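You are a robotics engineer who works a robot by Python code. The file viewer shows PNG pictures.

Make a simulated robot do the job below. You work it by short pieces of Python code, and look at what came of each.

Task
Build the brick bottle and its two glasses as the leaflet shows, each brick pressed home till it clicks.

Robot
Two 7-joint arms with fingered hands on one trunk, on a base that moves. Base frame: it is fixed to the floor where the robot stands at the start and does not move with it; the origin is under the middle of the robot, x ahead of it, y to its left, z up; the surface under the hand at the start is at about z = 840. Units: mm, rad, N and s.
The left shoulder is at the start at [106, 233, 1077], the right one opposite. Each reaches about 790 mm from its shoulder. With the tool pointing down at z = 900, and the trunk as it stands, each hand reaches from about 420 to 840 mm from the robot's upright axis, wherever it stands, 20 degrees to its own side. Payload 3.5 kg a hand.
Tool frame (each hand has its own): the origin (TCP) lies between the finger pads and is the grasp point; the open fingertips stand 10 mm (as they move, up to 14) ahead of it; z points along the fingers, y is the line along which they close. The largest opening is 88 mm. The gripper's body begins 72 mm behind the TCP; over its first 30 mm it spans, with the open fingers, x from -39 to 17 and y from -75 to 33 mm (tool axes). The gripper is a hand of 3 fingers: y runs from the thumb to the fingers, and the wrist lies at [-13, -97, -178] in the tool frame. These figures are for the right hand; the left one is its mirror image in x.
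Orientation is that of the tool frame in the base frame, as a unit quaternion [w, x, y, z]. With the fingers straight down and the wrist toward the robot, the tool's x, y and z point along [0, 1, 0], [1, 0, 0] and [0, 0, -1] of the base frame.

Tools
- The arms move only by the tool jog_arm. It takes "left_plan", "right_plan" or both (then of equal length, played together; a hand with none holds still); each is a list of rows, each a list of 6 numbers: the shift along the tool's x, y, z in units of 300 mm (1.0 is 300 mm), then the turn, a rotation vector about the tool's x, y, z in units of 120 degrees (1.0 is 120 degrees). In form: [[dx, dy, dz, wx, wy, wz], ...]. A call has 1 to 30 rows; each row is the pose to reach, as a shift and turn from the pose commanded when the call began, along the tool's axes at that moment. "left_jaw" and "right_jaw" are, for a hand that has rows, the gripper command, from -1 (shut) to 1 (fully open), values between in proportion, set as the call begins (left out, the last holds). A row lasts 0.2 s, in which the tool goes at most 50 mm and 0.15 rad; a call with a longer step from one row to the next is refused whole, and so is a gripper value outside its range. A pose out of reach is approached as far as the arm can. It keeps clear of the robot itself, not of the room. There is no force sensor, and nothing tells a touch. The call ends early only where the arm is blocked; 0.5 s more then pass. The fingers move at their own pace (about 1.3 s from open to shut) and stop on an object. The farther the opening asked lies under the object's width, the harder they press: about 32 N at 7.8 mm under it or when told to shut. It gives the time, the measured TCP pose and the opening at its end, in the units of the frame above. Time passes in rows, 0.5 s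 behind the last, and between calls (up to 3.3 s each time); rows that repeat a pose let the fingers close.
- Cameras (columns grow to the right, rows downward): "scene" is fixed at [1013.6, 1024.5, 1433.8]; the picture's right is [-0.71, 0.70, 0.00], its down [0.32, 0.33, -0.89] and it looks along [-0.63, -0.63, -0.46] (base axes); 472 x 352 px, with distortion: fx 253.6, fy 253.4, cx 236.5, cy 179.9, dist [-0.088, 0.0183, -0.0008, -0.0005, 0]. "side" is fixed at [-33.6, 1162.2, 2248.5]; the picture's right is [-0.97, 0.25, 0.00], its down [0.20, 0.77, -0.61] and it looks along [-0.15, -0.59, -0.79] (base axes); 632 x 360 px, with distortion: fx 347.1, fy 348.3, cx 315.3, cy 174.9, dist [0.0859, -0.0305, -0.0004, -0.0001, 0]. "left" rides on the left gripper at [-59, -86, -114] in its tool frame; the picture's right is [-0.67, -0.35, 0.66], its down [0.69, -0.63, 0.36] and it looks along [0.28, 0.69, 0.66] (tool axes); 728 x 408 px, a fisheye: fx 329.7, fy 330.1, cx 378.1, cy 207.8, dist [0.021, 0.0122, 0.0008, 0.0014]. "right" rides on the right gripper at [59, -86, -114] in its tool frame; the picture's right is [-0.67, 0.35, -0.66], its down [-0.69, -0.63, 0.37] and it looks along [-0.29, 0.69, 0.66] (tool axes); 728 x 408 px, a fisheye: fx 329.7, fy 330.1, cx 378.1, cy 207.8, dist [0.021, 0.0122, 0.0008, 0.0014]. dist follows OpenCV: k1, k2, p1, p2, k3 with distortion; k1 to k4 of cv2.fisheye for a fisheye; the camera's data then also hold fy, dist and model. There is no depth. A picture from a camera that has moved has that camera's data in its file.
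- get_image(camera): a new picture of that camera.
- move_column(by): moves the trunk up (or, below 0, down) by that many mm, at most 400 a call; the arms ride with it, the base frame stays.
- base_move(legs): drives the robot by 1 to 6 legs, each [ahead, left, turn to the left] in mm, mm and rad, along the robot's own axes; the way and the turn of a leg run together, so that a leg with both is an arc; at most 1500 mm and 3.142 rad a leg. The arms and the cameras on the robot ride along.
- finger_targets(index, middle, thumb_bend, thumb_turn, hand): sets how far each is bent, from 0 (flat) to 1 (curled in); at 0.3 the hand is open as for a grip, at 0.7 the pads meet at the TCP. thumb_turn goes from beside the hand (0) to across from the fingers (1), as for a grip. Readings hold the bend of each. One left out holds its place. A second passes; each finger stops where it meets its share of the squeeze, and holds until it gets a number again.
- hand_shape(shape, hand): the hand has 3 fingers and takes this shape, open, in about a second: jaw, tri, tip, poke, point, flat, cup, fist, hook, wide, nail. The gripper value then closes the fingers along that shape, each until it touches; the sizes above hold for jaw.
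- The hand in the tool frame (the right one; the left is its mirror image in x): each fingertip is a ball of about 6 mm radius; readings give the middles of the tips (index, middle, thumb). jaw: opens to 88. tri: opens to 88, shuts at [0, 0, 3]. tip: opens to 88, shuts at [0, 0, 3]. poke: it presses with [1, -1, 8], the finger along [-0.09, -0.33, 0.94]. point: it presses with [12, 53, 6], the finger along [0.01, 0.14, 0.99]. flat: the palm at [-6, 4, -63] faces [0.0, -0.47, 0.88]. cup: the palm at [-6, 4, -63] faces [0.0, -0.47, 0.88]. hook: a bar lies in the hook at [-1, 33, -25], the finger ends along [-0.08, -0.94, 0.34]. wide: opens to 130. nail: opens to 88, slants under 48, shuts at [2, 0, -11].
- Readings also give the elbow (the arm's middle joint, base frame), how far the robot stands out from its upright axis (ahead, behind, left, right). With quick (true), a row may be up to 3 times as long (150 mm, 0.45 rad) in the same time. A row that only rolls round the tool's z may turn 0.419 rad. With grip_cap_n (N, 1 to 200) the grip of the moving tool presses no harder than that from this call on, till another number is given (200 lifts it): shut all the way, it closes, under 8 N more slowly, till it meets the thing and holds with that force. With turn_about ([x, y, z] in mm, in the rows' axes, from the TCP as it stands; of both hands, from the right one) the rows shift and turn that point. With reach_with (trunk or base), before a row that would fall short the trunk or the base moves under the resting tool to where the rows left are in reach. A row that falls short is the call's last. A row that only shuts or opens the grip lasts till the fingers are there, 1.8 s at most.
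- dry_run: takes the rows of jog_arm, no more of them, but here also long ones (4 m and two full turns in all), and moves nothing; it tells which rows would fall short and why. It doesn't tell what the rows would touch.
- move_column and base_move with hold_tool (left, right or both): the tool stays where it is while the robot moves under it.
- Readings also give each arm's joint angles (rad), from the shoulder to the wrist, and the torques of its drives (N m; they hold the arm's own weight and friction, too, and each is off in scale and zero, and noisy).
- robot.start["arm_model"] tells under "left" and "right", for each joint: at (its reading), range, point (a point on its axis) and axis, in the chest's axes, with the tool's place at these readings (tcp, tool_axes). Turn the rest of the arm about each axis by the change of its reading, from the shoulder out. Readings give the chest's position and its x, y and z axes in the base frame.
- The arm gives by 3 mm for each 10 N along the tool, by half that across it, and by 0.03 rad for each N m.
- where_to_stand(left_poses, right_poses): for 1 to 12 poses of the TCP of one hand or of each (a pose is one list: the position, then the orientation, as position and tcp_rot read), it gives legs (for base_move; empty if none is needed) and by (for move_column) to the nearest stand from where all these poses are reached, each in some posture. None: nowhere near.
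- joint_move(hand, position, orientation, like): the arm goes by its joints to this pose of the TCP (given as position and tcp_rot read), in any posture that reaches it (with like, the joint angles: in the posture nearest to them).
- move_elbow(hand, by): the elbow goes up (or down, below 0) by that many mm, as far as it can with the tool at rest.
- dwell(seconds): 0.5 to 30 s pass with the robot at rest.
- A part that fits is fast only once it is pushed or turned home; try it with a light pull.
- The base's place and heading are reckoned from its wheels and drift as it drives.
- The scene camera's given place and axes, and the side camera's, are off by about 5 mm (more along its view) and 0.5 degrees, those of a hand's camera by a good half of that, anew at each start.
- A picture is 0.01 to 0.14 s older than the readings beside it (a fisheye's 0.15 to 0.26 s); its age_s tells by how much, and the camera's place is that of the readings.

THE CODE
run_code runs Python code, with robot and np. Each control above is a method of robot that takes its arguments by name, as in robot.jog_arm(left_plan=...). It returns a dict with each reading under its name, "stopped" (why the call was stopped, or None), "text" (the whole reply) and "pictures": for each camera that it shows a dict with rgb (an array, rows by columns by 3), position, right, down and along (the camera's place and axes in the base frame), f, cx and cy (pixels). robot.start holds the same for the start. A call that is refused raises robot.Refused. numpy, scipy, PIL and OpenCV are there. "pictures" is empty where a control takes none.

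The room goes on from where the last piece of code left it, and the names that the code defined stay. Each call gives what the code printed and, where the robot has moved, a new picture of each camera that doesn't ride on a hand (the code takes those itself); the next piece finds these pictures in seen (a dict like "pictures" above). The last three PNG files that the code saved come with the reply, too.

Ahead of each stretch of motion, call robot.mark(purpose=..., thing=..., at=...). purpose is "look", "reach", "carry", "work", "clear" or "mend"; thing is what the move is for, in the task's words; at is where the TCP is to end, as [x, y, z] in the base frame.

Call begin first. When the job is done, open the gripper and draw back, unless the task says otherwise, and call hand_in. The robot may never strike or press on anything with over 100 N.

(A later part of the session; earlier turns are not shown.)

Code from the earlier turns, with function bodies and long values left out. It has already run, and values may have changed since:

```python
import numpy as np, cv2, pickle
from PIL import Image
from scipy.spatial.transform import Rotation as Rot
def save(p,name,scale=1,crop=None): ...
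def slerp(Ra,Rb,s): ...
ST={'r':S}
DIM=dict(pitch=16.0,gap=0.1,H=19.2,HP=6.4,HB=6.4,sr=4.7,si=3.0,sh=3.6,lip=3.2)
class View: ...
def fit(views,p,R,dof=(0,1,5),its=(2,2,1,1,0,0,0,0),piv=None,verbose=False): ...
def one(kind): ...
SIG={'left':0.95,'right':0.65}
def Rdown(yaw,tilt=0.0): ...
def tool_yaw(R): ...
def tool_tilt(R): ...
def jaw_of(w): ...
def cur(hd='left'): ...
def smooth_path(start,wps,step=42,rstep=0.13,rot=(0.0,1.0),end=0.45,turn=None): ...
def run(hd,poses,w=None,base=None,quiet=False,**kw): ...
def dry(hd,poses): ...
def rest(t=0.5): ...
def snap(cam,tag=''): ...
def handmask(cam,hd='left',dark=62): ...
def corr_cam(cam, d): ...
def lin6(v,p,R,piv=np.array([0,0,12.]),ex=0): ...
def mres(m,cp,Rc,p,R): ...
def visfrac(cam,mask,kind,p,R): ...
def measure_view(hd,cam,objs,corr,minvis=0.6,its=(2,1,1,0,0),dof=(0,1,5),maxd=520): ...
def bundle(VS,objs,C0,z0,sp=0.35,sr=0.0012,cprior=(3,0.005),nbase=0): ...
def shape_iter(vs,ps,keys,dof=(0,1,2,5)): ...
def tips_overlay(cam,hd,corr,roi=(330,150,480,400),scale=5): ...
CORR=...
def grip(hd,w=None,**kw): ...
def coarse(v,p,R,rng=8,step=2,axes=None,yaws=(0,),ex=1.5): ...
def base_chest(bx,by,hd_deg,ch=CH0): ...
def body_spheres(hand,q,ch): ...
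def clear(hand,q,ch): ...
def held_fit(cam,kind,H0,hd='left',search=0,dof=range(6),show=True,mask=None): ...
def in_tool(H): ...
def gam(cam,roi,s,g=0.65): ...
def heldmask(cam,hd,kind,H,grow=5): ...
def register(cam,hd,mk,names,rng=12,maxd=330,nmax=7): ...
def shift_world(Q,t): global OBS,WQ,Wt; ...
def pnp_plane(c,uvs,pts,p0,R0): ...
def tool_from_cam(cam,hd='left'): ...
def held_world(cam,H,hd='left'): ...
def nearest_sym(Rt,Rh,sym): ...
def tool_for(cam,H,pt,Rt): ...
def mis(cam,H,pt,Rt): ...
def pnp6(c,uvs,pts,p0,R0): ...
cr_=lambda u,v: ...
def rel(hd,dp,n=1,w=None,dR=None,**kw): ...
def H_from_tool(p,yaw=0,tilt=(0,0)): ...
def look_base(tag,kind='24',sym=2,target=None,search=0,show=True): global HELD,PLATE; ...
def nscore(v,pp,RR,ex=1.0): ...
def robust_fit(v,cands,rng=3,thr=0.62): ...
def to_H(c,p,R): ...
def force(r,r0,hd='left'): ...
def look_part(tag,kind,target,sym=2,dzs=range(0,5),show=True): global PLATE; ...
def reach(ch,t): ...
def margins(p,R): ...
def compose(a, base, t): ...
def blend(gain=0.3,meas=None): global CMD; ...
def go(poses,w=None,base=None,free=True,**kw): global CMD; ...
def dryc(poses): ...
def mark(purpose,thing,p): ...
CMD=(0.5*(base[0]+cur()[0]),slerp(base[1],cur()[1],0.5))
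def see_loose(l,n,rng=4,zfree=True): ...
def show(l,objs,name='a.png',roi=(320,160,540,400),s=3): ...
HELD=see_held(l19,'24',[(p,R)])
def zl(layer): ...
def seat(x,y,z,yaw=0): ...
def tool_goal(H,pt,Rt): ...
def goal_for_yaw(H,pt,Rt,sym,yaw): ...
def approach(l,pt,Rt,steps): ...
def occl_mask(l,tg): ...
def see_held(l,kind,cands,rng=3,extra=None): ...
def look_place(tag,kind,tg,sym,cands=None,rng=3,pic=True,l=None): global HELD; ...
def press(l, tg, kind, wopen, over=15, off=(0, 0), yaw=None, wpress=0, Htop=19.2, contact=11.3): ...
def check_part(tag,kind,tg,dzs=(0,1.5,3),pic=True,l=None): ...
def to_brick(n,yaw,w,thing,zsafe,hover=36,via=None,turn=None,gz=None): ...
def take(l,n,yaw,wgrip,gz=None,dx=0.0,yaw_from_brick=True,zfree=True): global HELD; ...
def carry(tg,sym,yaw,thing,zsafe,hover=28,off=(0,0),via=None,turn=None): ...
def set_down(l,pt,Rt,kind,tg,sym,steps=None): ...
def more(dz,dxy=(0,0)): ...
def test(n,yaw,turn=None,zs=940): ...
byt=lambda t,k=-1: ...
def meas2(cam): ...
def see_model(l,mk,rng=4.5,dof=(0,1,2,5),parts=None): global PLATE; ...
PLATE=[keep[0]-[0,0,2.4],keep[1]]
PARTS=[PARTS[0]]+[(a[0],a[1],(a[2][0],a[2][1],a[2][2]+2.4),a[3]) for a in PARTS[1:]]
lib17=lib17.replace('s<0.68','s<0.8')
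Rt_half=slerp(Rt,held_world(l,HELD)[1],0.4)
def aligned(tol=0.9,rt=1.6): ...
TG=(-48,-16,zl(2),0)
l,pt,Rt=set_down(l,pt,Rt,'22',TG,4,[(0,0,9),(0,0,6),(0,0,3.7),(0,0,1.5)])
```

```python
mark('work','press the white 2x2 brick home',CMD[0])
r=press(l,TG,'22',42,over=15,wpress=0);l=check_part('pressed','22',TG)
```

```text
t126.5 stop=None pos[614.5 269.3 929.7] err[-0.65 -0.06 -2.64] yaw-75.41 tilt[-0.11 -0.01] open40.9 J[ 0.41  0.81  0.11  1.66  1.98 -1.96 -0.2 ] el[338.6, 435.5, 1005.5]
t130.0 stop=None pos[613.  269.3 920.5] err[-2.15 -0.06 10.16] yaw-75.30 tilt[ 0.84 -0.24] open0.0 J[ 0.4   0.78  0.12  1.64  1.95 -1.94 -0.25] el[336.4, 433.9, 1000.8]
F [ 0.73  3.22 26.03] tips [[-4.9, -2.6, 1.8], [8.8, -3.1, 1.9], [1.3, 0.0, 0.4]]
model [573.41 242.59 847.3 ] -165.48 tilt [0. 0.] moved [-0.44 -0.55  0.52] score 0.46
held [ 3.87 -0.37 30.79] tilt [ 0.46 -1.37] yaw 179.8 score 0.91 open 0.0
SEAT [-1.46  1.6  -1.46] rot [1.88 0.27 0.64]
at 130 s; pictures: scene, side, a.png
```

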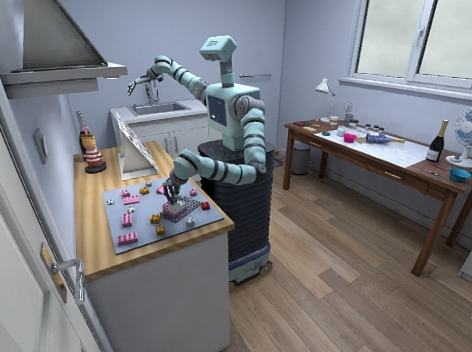

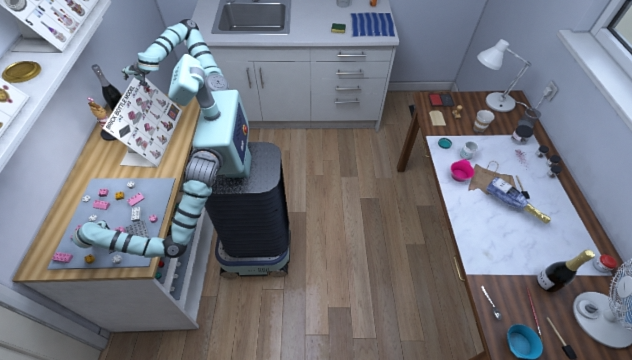

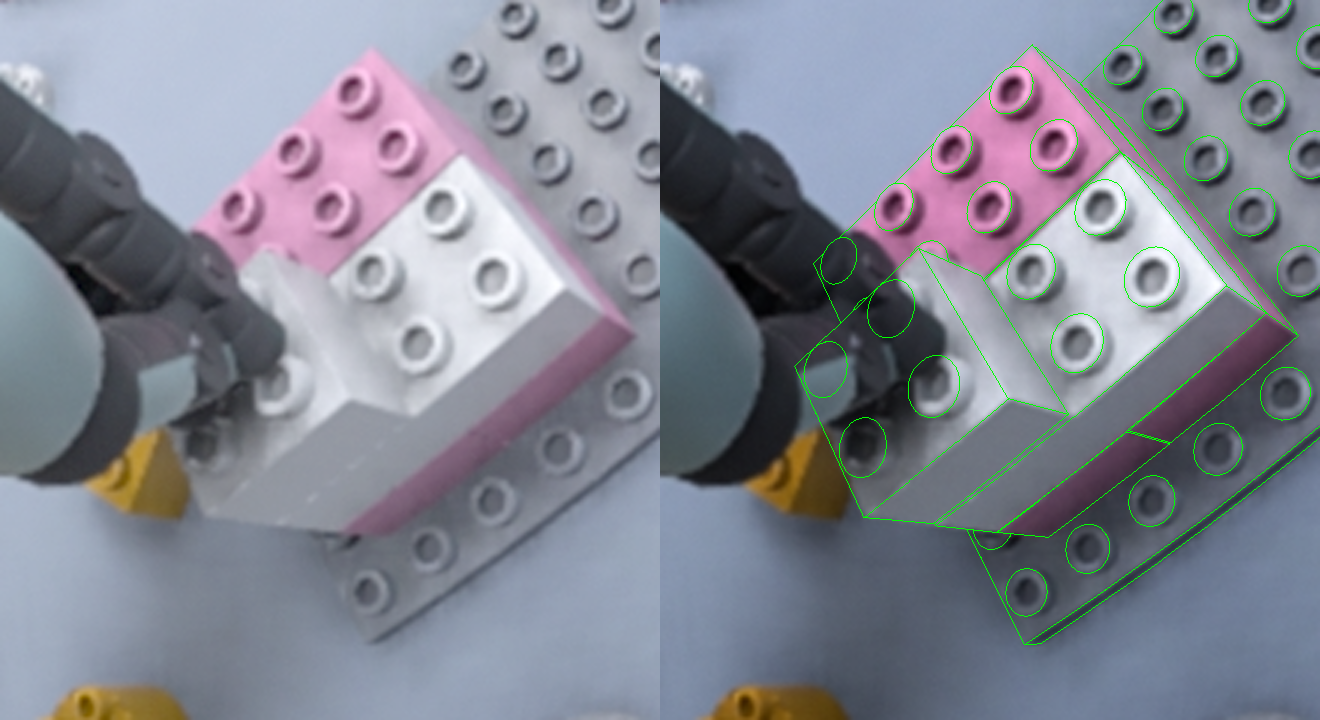

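```python
lib18 = r'''
def seat_fit(l,kind,tg,mk=None):
    c=corr_cam(l,CORR['left']);pt,Rt=seat(*tg)
    v=View(c,one(kind),(handmask(l) if mk is None else mk)*occl_mask(l,tg),SIG['left'])
    sc=[round(float(nscore(v,pt+[0,0,dz],Rt,0.5)),2) for dz in (-1,0,1,2,3,4)];dz=[-1,0,1,2,3,4][int(np.argmin(sc))]
    p,R,inf=fit([v],pt+[0,0,dz],Rt,(2,),(0,0,0),piv=[0,0,0]);z1=p[2]-pt[2]
    p,R,inf=fit([v],p,R,(2,3,4),(0,0,0,0),piv=[0,0,0])
    ST['seat']=(p[2]-pt[2],np.degrees(Rot.from_matrix(PLATE[1].T@R@Rt.T@PLATE[1]).as_rotvec())[:2])
    print('SEAT z',round(z1,2),'with tilt',round(ST['seat'][0],2),ST['seat'][1],'scores',sc);return p,R
def check_part(tag,kind,tg,pic=True,l=None):
    l=l or snap('left',tag);c=corr_cam(l,CORR['left']);pt,Rt=seat(*tg)
    see_model(l,heldmask(l,'left',kind,to_H(c,pt+[0,0,1.5],Rt),8))
    p,R=seat_fit(l,kind,tg)
    if pic: show(l,[(PARTS,*PLATE),(one(kind),p,R)])
    return l
'''
open('lib18.py','w').write(lib18); exec(lib18)
seat_fit(l,'22',TG)
print(margins(*PLATE))
if abs(ST['seat'][0])<0.8:
    PARTS.append(('white0','22',(-48,-16,zl(2)),0.0))
    l=to_brick('L',-24,44,'red 2x2 brick for step 4',950);save(l,'l.png',2)
```

```text
SEAT z -0.04 with tilt 0.08 [ 0.32 -0.4 ] scores [0.98, 0.91, 1.01, 1.12, 1.15, 1.15]
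{'F': 4.4, 'L': 11.3, 'N': 9.6, 'Q': 19.7, 'S': 34.2}
9 every row is in reach
t133.9 stop=None pos[497.1 306.5 898.1] err[ 1.67 -0.34 -1.68] yaw-24.08 tilt[-0.03 -0.16] open42.9 J[-0.18  0.64  0.32  2.33  1.32 -1.72  0.56] el[169.9, 455.2, 955.9]
at 134 s; pictures: scene, side, l.png
```

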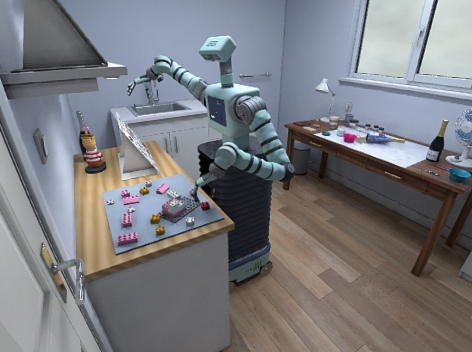

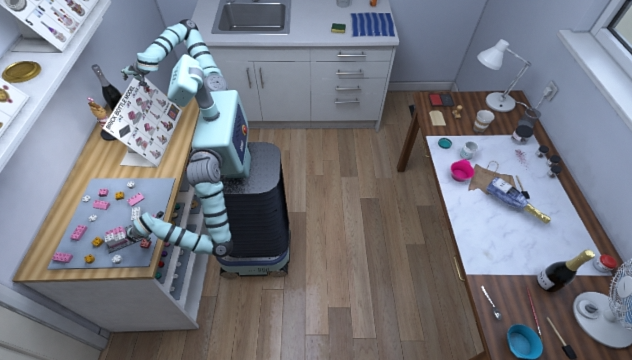

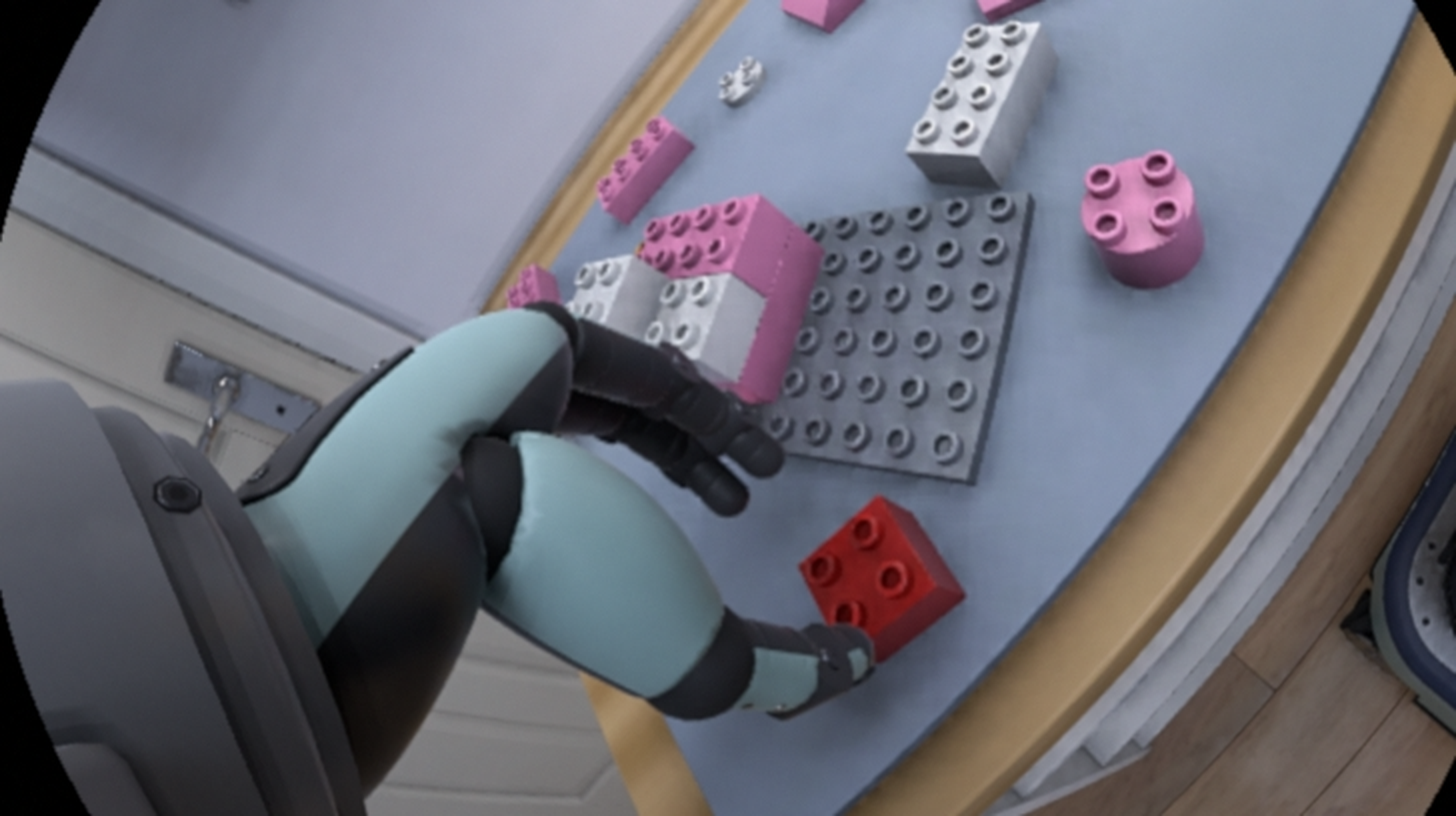

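```python
GZ=17
l=take(l,'L',-24,26)
TG=(-16,-16,zl(2),0)
if carry(TG,4,-76,'red 2x2 brick, step 4',955,hover=29,off=(3,0)):
    l,pt,Rt=look_place('hov','22',TG,4)
```

```text
L seen at [496.18 305.84 845.57] -24.8 diff [ 0.75 -1.   -1.72] score 0.42
t135.5 stop=None pos[494.8 303.1 862.7] err[-1.56 -1.22  0.13] yaw-24.91 tilt[0.1  0.06] open42.9 J[-0.2   0.55  0.27  2.28  1.21 -1.63  0.42] el[151.3, 433.2, 943.2]
t 136.8 open 25.8 tips [[-4.6, 18.9, 2.8], [8.7, 19.0, 3.4], [0.2, -20.3, 2.3]] bend [0.59, 0.58, 0.57, 1.0] pos [494.9, 303.0, 863.0] None
held [ 1.76 -1.16 15.01] tilt [-0.23 -0.44] yaw 88.3 score 0.49 open 28.8
10 every row is in reach goal [580.61 259.72 936.36] -77.1 [-0.32  0.38]
t139.8 stop=None pos[580.7 257.8 936.5] err[ 0.09 -1.92  0.14] yaw-77.14 tilt[-0.18  0.56] open26.9 J[ 0.33  0.87  0.09  1.81  2.02 -1.91 -0.15] el[322.3, 454.4, 1010.4]
model [575.22 241.84 847.16] -166.29 tilt [0. 0.] moved [ 1.81 -0.75 -0.14] score 0.66
held [ 2.1  -0.84 15.92] tilt [ 0.14 -0.26] yaw 87.7 score 0.56 open 28.1
MIS (plate axes) [ 4.37  1.65 27.95] rot [-0.32 -0.19  1.61]
at 140 s; pictures: scene, side, b.png, a.png
```

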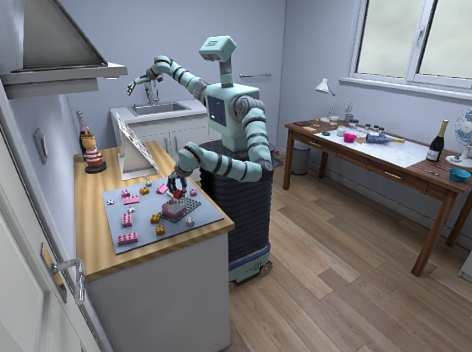

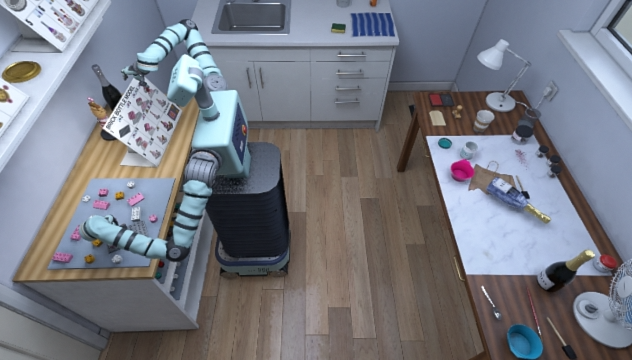

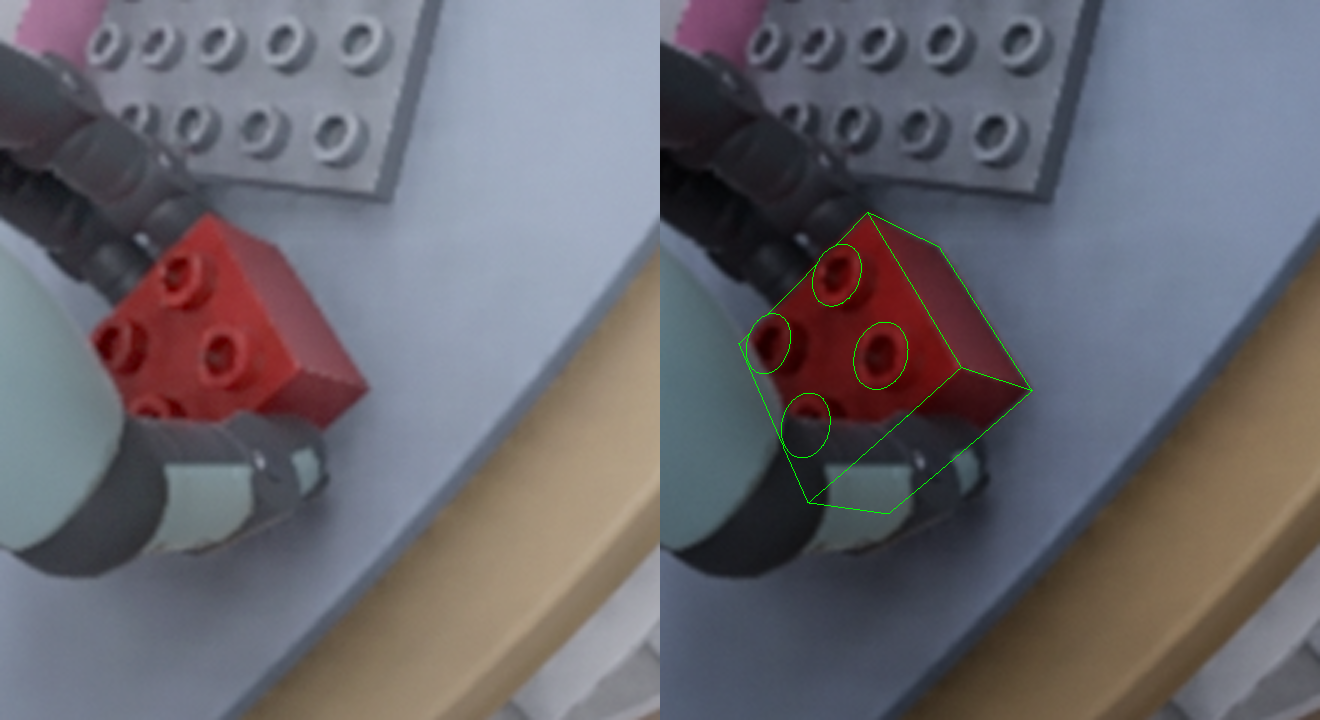

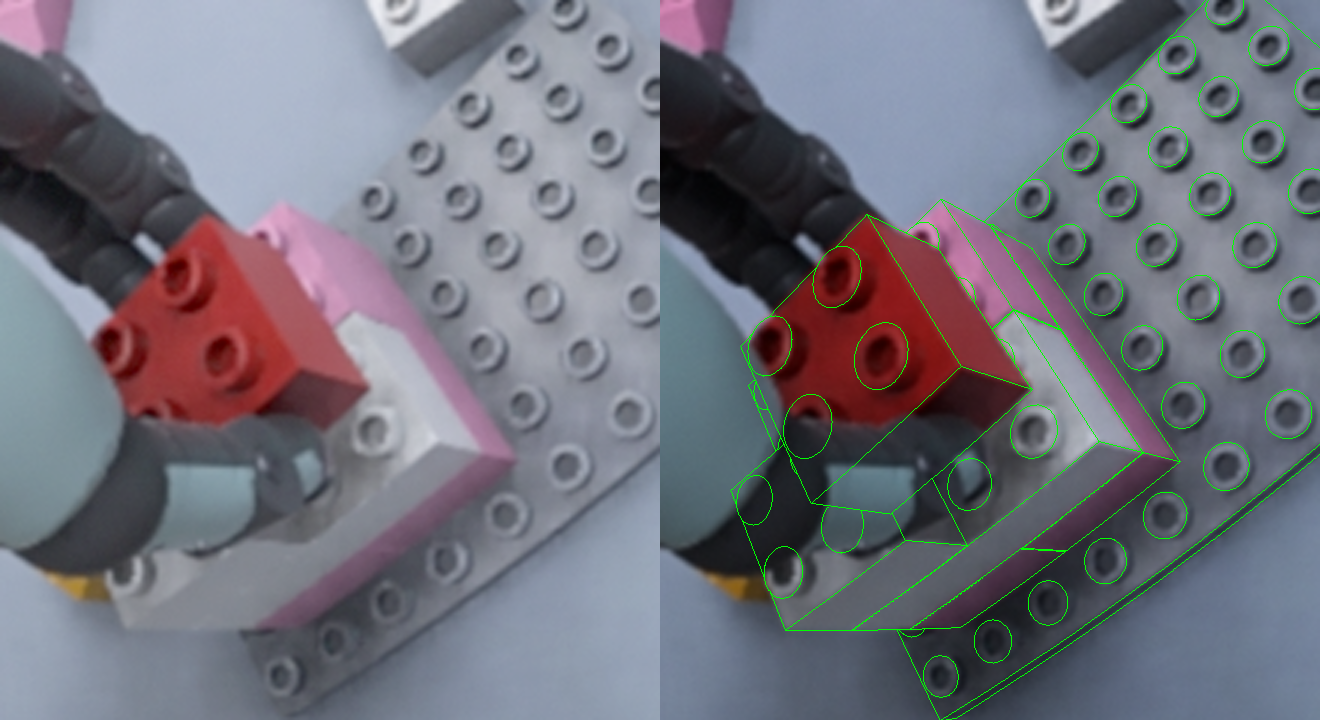

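```python
path,base=approach(l,pt,Rt,[(3,0,22),(2,0,13),(1.2,0,6.5)])
go(path,base=base);rest()
l,pt,Rt=look_place('hov2','22',TG,4)
m=ST['mis']
if np.abs(m[0][:2]).max()<3 and 4<m[0][2]<9:
    l,pt,Rt=set_down(l,pt,Rt,'22',TG,4,[(0.2,0,6),(0.2,0,4.8),(0.1,0,3.3),(0,0,1.7)])
    show(l,[(PARTS,*PLATE),(one('22'),*held_world(l,HELD))],'b.png')
    if aligned():
        mark('work','press the red 2x2 brick home',CMD[0])
        r=press(l,TG,'22',42,over=15,wpress=0);l=check_part('pressed','22',TG)
```

```text
t142.1 stop=None pos[582.6 262.6 915.1] err[-1.29  3.02  0.48] yaw-78.86 tilt[-0.14  0.22] open26.5 J[ 0.32  0.83  0.09  1.76  2.   -1.9  -0.24] el[320.3, 448.8, 1001.3]
model [572.98 241.99 846.12] -166.28 tilt [0. 0.] moved [-2.25  0.15 -1.04] score 0.6
held [ 1.83 -0.91 15.87] tilt [-0.1   0.43] yaw 87.7 score 0.42 open 27.6
MIS (plate axes) [ 0.66 -0.44  7.38] rot [-0.68  0.02 -0.14]
t143.7 stop=None pos[582.7 263.4 910. ] err[-0.41  3.2   1.25] yaw-78.86 tilt[-0.07 -0.47] open26.9 J[ 0.31  0.82  0.09  1.75  1.99 -1.9  -0.26] el[314.1, 447.0, 999.2]
F [-0.61  0.09  3.13]
model [574.53 243.15 845.67] -166.3 tilt [0. 0.] moved [ 1.55  1.16 -0.44] score 0.42
held [ 2.03 -0.75 15.37] tilt [-1.61  0.14] yaw 87.9 score 0.39 open 28.5
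MIS (plate axes) [ 1.06 -1.21  3.65] rot [ 0.39  1.33 -0.3 ]
at 144 s; pictures: scene, side, a.png, b.png
```

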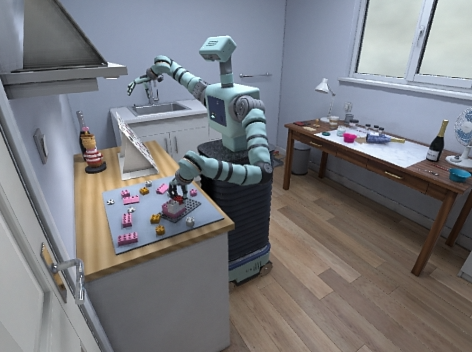

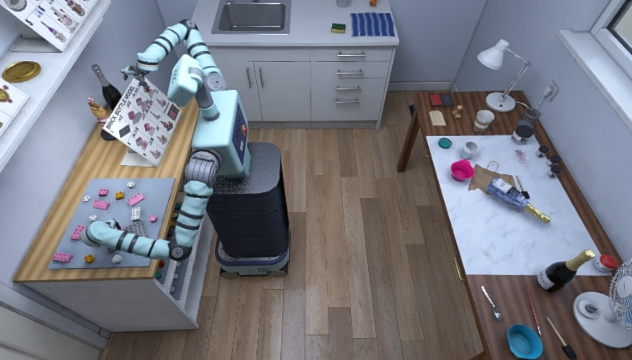

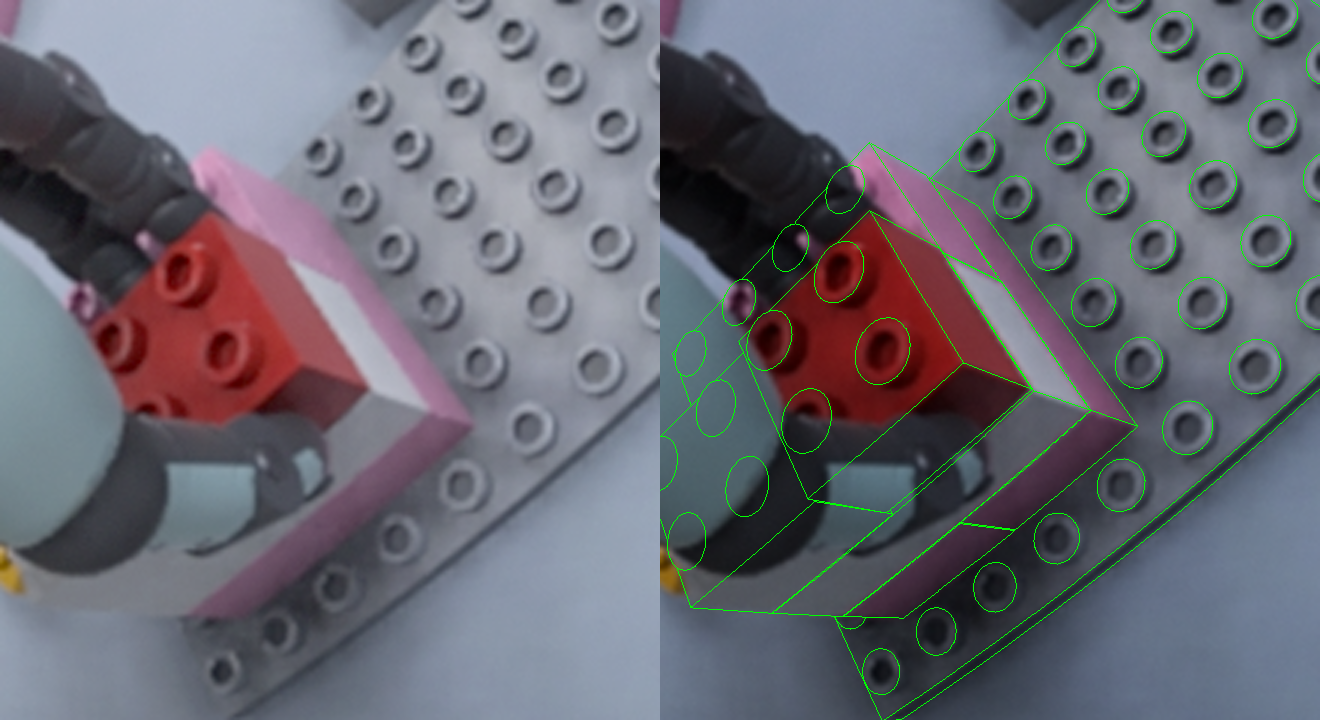

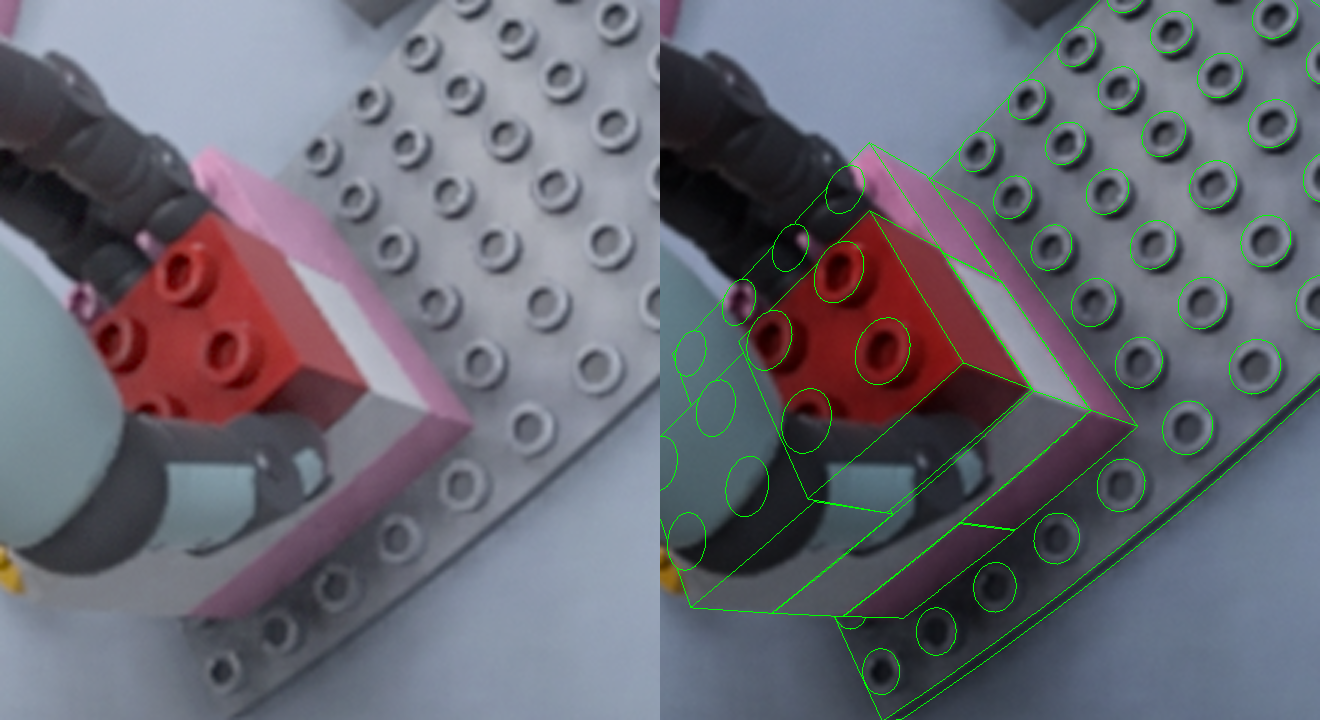

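```python
Rt_h=slerp(Rt,held_world(l,HELD)[1],0.6)
l,pt,Rt=set_down(l,pt,Rt_h,'22',TG,4,[(0.4,-0.5,6.3),(0,0,5.8),(0,0,4),(0,0,2.6)])
show(l,[(PARTS,*PLATE),(one('22'),*held_world(l,HELD))],'b.png',(350,200,490,340),5)
```

```text
t145.6 stop=None pos[584.4 261.9 908.4] err[-0.23  0.43 -0.33] yaw-78.86 tilt[-0.07 -0.47] open27.2 J[ 0.32  0.82  0.09  1.74  1.98 -1.89 -0.27] el[317.7, 443.2, 998.7]
F [0.21 1.   0.56]
model [574.53 242.03 846.88] -166.32 tilt [0. 0.] moved [ 0.   -1.12  1.21] score 0.42
held [ 2.16 -1.19 14.39] tilt [-1.43  0.67] yaw 87.4 score 0.4 open 27.1
MIS (plate axes) [-0.55  0.24  2.85] rot [-0.13  1.08  0.18]
at 146 s; pictures: scene, side, a.png, b.png
```

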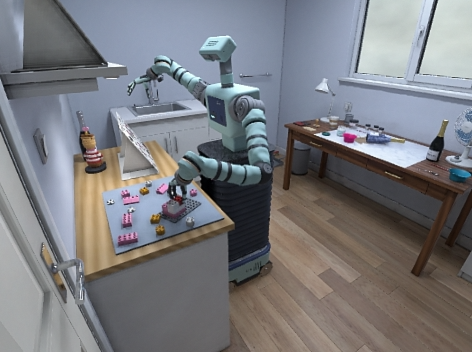

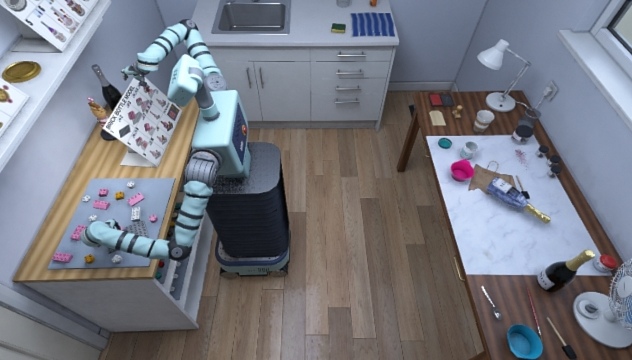

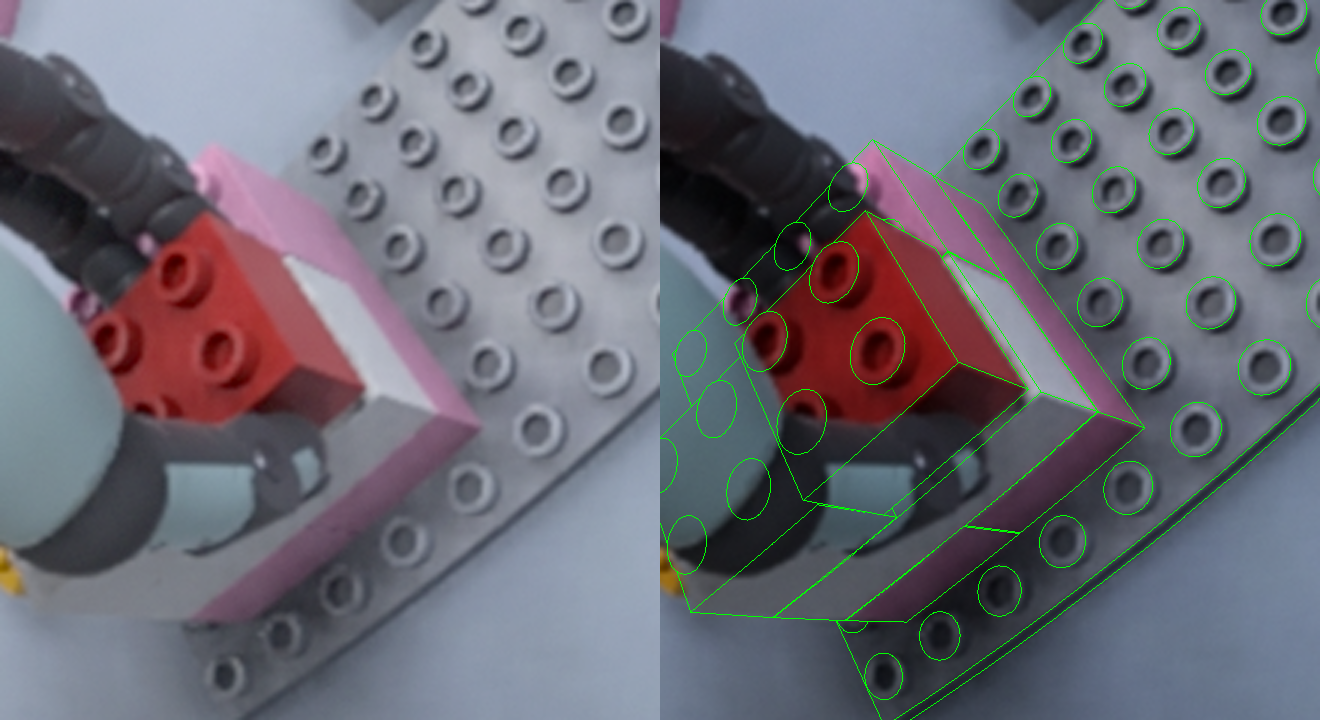

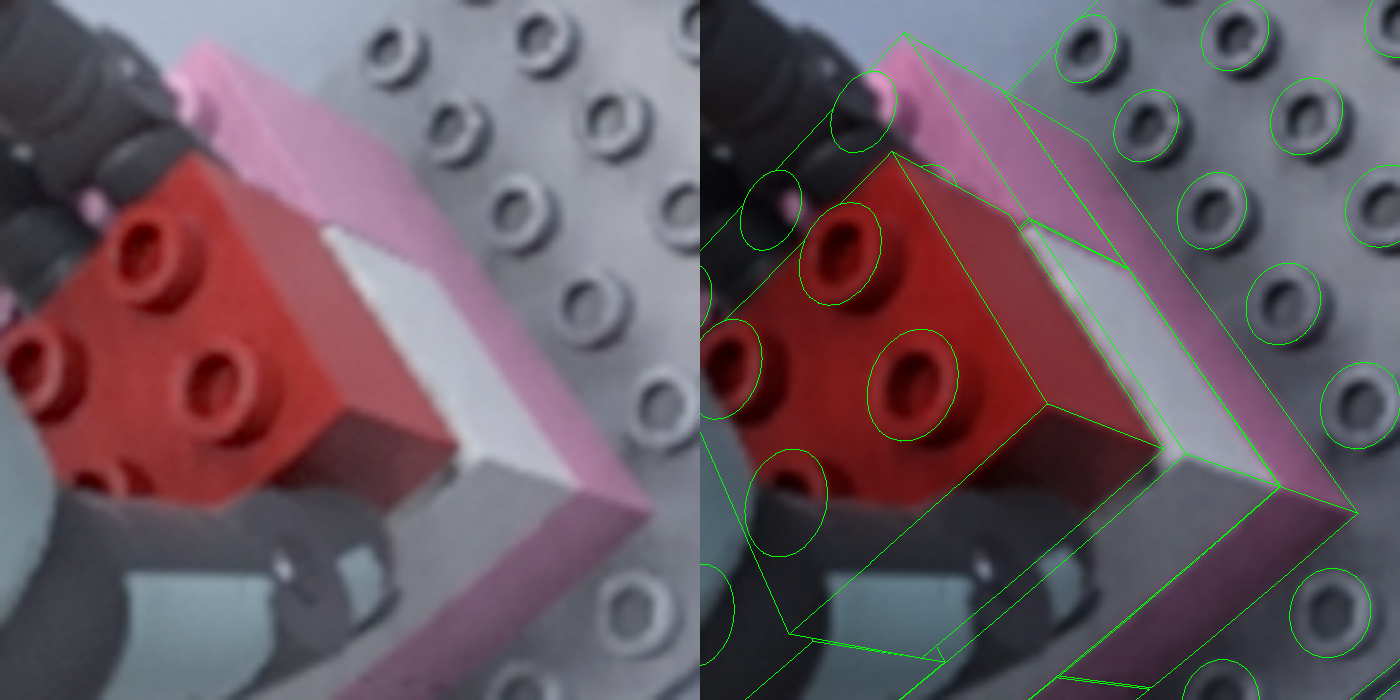

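```python
mark('work','press the red 2x2 brick home',CMD[0])
r=press(l,TG,'22',42,over=15,wpress=0);l=check_part('pressed','22',TG)
if abs(ST['seat'][0])<0.8 and np.abs(ST['seat'][1]).max()<1.6:
    PARTS.append(('red0','22',(-16,-16,zl(2)),0.0))
    l=to_brick('E',-23.3,78,'pink 2x4 brick for step 4',950)
    if l: save(l,'l.png',2)
```

```text
t147.4 stop=None pos[586.8 262.7 932.1] err[ 1.82  2.42 -0.33] yaw-78.41 tilt[-0.13  0.1 ] open40.6 J[ 0.35  0.86  0.09  1.77  2.03 -1.92 -0.19] el[322.7, 455.3, 1013.8]
t150.9 stop=None pos[585.1 260.6 920. ] err[0.12 0.32 9.57] yaw-78.29 tilt[0.33 0.15] open0.0 J[ 0.33  0.83  0.09  1.75  1.99 -1.9  -0.24] el[321.8, 447.4, 1004.0]
F [ 1.77  2.14 25.34] tips [[-5.6, -3.6, 1.9], [8.7, -2.6, 0.7], [0.5, 0.1, -0.1]]
model [574.34 243.88 846.96] -166.26 tilt [0. 0.] moved [-0.2   1.85  0.07] score 0.58
SEAT z 0.73 with tilt 1.31 [1.38 0.53] scores [0.75, 0.59, 0.57, 0.7, 0.85, 1.0]
at 151 s; pictures: scene, side, a.png
```

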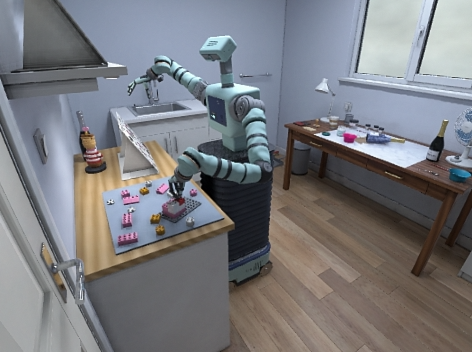

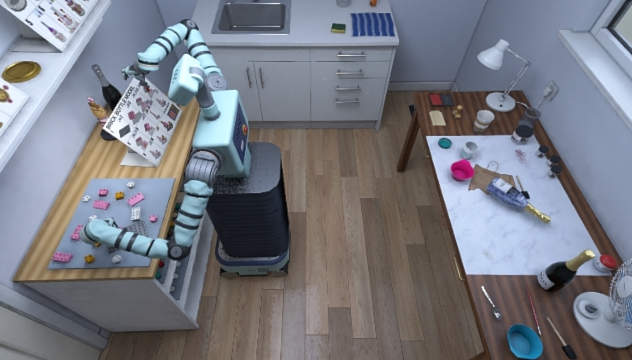

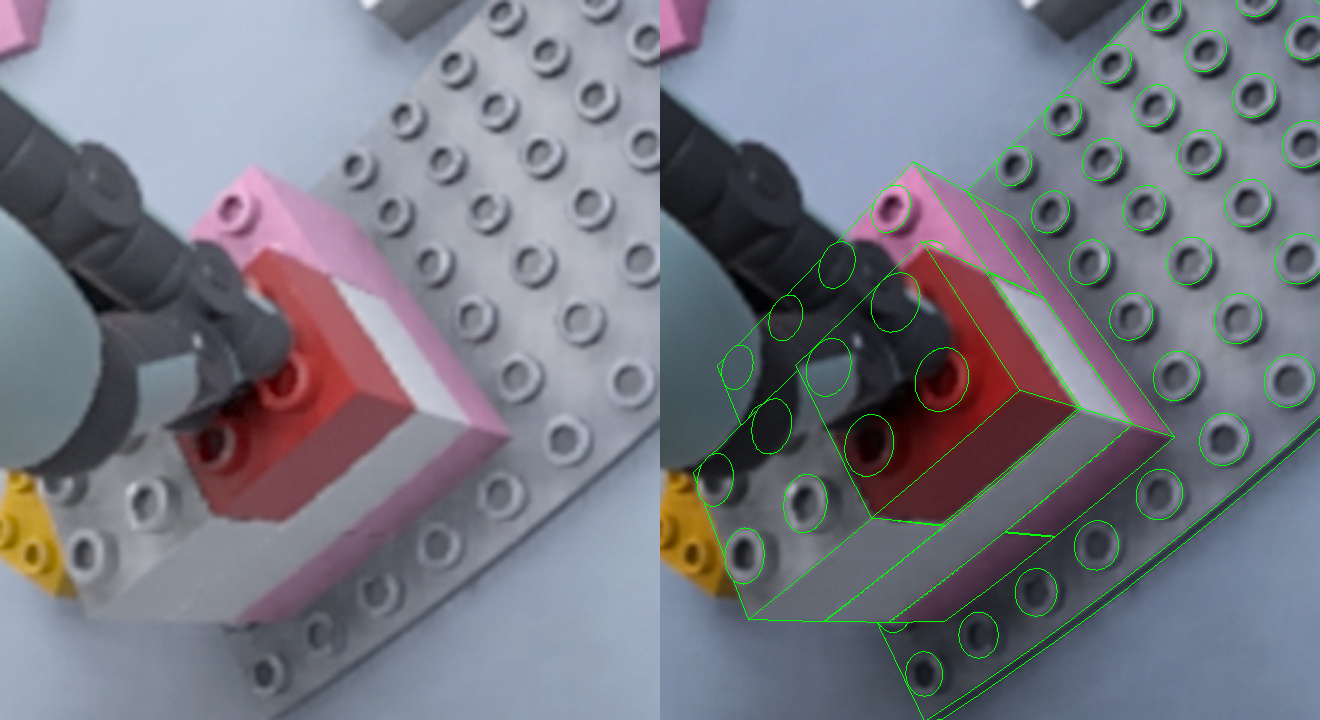

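```python
import inspect
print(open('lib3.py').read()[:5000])
l=check_part('pressed2','22',TG)
save(l,'b.png',2)
print(PARTS,DIM,CMD,cur(),ST['r']['left_fingertips'])
```

```text
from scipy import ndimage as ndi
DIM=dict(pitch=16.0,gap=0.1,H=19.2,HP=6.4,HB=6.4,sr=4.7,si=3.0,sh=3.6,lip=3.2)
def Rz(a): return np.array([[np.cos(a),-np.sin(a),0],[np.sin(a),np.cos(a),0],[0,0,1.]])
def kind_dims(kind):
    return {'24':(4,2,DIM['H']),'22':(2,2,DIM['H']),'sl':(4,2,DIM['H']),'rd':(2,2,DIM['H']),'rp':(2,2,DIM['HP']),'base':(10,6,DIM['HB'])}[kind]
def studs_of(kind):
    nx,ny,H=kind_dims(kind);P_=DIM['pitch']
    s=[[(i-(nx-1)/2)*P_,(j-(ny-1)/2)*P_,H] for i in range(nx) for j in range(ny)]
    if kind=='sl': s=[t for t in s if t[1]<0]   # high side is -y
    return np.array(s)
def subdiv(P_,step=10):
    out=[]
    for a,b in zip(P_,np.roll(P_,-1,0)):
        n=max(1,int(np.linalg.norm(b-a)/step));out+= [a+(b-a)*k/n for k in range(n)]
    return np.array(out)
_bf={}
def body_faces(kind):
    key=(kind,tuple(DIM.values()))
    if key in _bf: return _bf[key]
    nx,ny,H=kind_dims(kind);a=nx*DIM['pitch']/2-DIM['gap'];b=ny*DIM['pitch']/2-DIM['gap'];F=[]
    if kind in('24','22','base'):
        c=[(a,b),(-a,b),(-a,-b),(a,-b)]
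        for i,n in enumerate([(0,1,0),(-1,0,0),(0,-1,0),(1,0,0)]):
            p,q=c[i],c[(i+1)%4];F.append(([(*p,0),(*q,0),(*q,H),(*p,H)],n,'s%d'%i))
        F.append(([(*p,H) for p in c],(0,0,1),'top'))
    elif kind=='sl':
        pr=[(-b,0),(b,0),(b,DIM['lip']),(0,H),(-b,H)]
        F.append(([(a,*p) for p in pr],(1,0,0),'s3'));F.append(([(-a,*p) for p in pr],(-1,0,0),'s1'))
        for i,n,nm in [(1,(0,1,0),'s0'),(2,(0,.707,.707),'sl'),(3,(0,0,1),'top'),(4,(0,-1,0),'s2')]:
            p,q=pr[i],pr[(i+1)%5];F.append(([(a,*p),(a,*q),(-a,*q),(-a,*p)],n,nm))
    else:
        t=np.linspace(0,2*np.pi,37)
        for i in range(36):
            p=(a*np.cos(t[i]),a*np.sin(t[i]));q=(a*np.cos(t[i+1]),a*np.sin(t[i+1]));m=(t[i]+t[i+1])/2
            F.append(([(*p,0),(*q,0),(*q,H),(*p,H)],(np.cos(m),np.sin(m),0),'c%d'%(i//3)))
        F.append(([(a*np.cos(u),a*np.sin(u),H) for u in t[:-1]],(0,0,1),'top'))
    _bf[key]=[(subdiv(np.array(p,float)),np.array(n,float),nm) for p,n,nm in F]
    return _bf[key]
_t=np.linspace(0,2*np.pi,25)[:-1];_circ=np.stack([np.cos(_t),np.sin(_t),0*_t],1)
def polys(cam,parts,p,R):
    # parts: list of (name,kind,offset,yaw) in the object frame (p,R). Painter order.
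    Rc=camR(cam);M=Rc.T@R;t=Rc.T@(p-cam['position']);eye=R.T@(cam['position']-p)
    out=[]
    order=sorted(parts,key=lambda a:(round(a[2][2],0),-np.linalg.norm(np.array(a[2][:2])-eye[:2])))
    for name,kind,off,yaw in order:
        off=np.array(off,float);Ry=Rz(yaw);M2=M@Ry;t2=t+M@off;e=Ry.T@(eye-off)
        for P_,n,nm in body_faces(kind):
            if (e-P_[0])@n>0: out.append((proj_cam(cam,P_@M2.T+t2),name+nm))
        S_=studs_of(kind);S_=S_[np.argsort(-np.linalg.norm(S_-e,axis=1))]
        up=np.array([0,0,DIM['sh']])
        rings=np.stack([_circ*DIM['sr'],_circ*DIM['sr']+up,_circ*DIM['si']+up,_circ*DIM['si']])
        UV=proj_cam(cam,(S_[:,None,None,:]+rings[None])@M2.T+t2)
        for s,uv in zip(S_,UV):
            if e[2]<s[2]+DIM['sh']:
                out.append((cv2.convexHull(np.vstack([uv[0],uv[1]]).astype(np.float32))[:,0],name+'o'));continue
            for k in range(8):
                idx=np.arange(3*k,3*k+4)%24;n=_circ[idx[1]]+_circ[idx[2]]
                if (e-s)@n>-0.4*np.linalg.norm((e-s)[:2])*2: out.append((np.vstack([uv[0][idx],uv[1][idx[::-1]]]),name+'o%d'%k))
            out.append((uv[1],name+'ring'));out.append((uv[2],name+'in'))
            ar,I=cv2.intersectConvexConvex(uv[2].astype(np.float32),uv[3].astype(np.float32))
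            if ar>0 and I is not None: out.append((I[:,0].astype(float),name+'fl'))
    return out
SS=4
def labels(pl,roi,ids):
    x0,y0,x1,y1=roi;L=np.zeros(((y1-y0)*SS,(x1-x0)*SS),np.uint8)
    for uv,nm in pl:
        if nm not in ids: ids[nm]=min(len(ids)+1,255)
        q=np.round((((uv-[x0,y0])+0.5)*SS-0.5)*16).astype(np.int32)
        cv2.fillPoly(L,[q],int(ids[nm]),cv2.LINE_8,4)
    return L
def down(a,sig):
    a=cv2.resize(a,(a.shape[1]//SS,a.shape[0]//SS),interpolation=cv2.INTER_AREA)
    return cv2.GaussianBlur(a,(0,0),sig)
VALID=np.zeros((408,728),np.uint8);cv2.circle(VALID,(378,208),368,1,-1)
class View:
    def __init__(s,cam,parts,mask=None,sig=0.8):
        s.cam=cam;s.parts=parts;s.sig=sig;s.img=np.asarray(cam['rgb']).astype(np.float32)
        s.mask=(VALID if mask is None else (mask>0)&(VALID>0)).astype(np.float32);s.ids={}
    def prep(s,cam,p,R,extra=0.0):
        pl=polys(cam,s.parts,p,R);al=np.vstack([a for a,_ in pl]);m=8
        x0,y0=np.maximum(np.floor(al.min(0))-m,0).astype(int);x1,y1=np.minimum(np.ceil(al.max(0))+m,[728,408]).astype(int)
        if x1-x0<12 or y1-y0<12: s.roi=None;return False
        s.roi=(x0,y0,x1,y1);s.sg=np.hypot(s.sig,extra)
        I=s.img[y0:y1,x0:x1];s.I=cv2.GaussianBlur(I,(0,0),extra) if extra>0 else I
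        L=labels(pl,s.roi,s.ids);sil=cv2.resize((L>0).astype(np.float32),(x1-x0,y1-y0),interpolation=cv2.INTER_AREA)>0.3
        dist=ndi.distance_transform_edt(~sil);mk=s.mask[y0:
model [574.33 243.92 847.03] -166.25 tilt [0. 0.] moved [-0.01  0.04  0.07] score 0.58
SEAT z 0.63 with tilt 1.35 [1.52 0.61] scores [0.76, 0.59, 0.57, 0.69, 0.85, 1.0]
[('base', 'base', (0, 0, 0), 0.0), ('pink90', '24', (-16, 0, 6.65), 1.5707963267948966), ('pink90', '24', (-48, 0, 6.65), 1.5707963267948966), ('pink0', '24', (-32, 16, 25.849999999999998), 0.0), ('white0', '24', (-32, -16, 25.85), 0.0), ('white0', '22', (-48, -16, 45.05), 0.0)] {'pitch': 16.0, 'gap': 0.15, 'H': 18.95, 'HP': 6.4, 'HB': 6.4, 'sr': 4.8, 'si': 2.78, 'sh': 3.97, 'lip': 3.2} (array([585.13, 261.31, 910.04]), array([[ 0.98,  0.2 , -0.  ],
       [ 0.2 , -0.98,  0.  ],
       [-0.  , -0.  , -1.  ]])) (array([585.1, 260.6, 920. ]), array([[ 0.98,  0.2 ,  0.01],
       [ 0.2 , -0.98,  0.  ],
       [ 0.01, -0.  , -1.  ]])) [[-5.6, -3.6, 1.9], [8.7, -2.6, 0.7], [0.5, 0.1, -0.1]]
at 151 s; pictures: a.png, b.png
```

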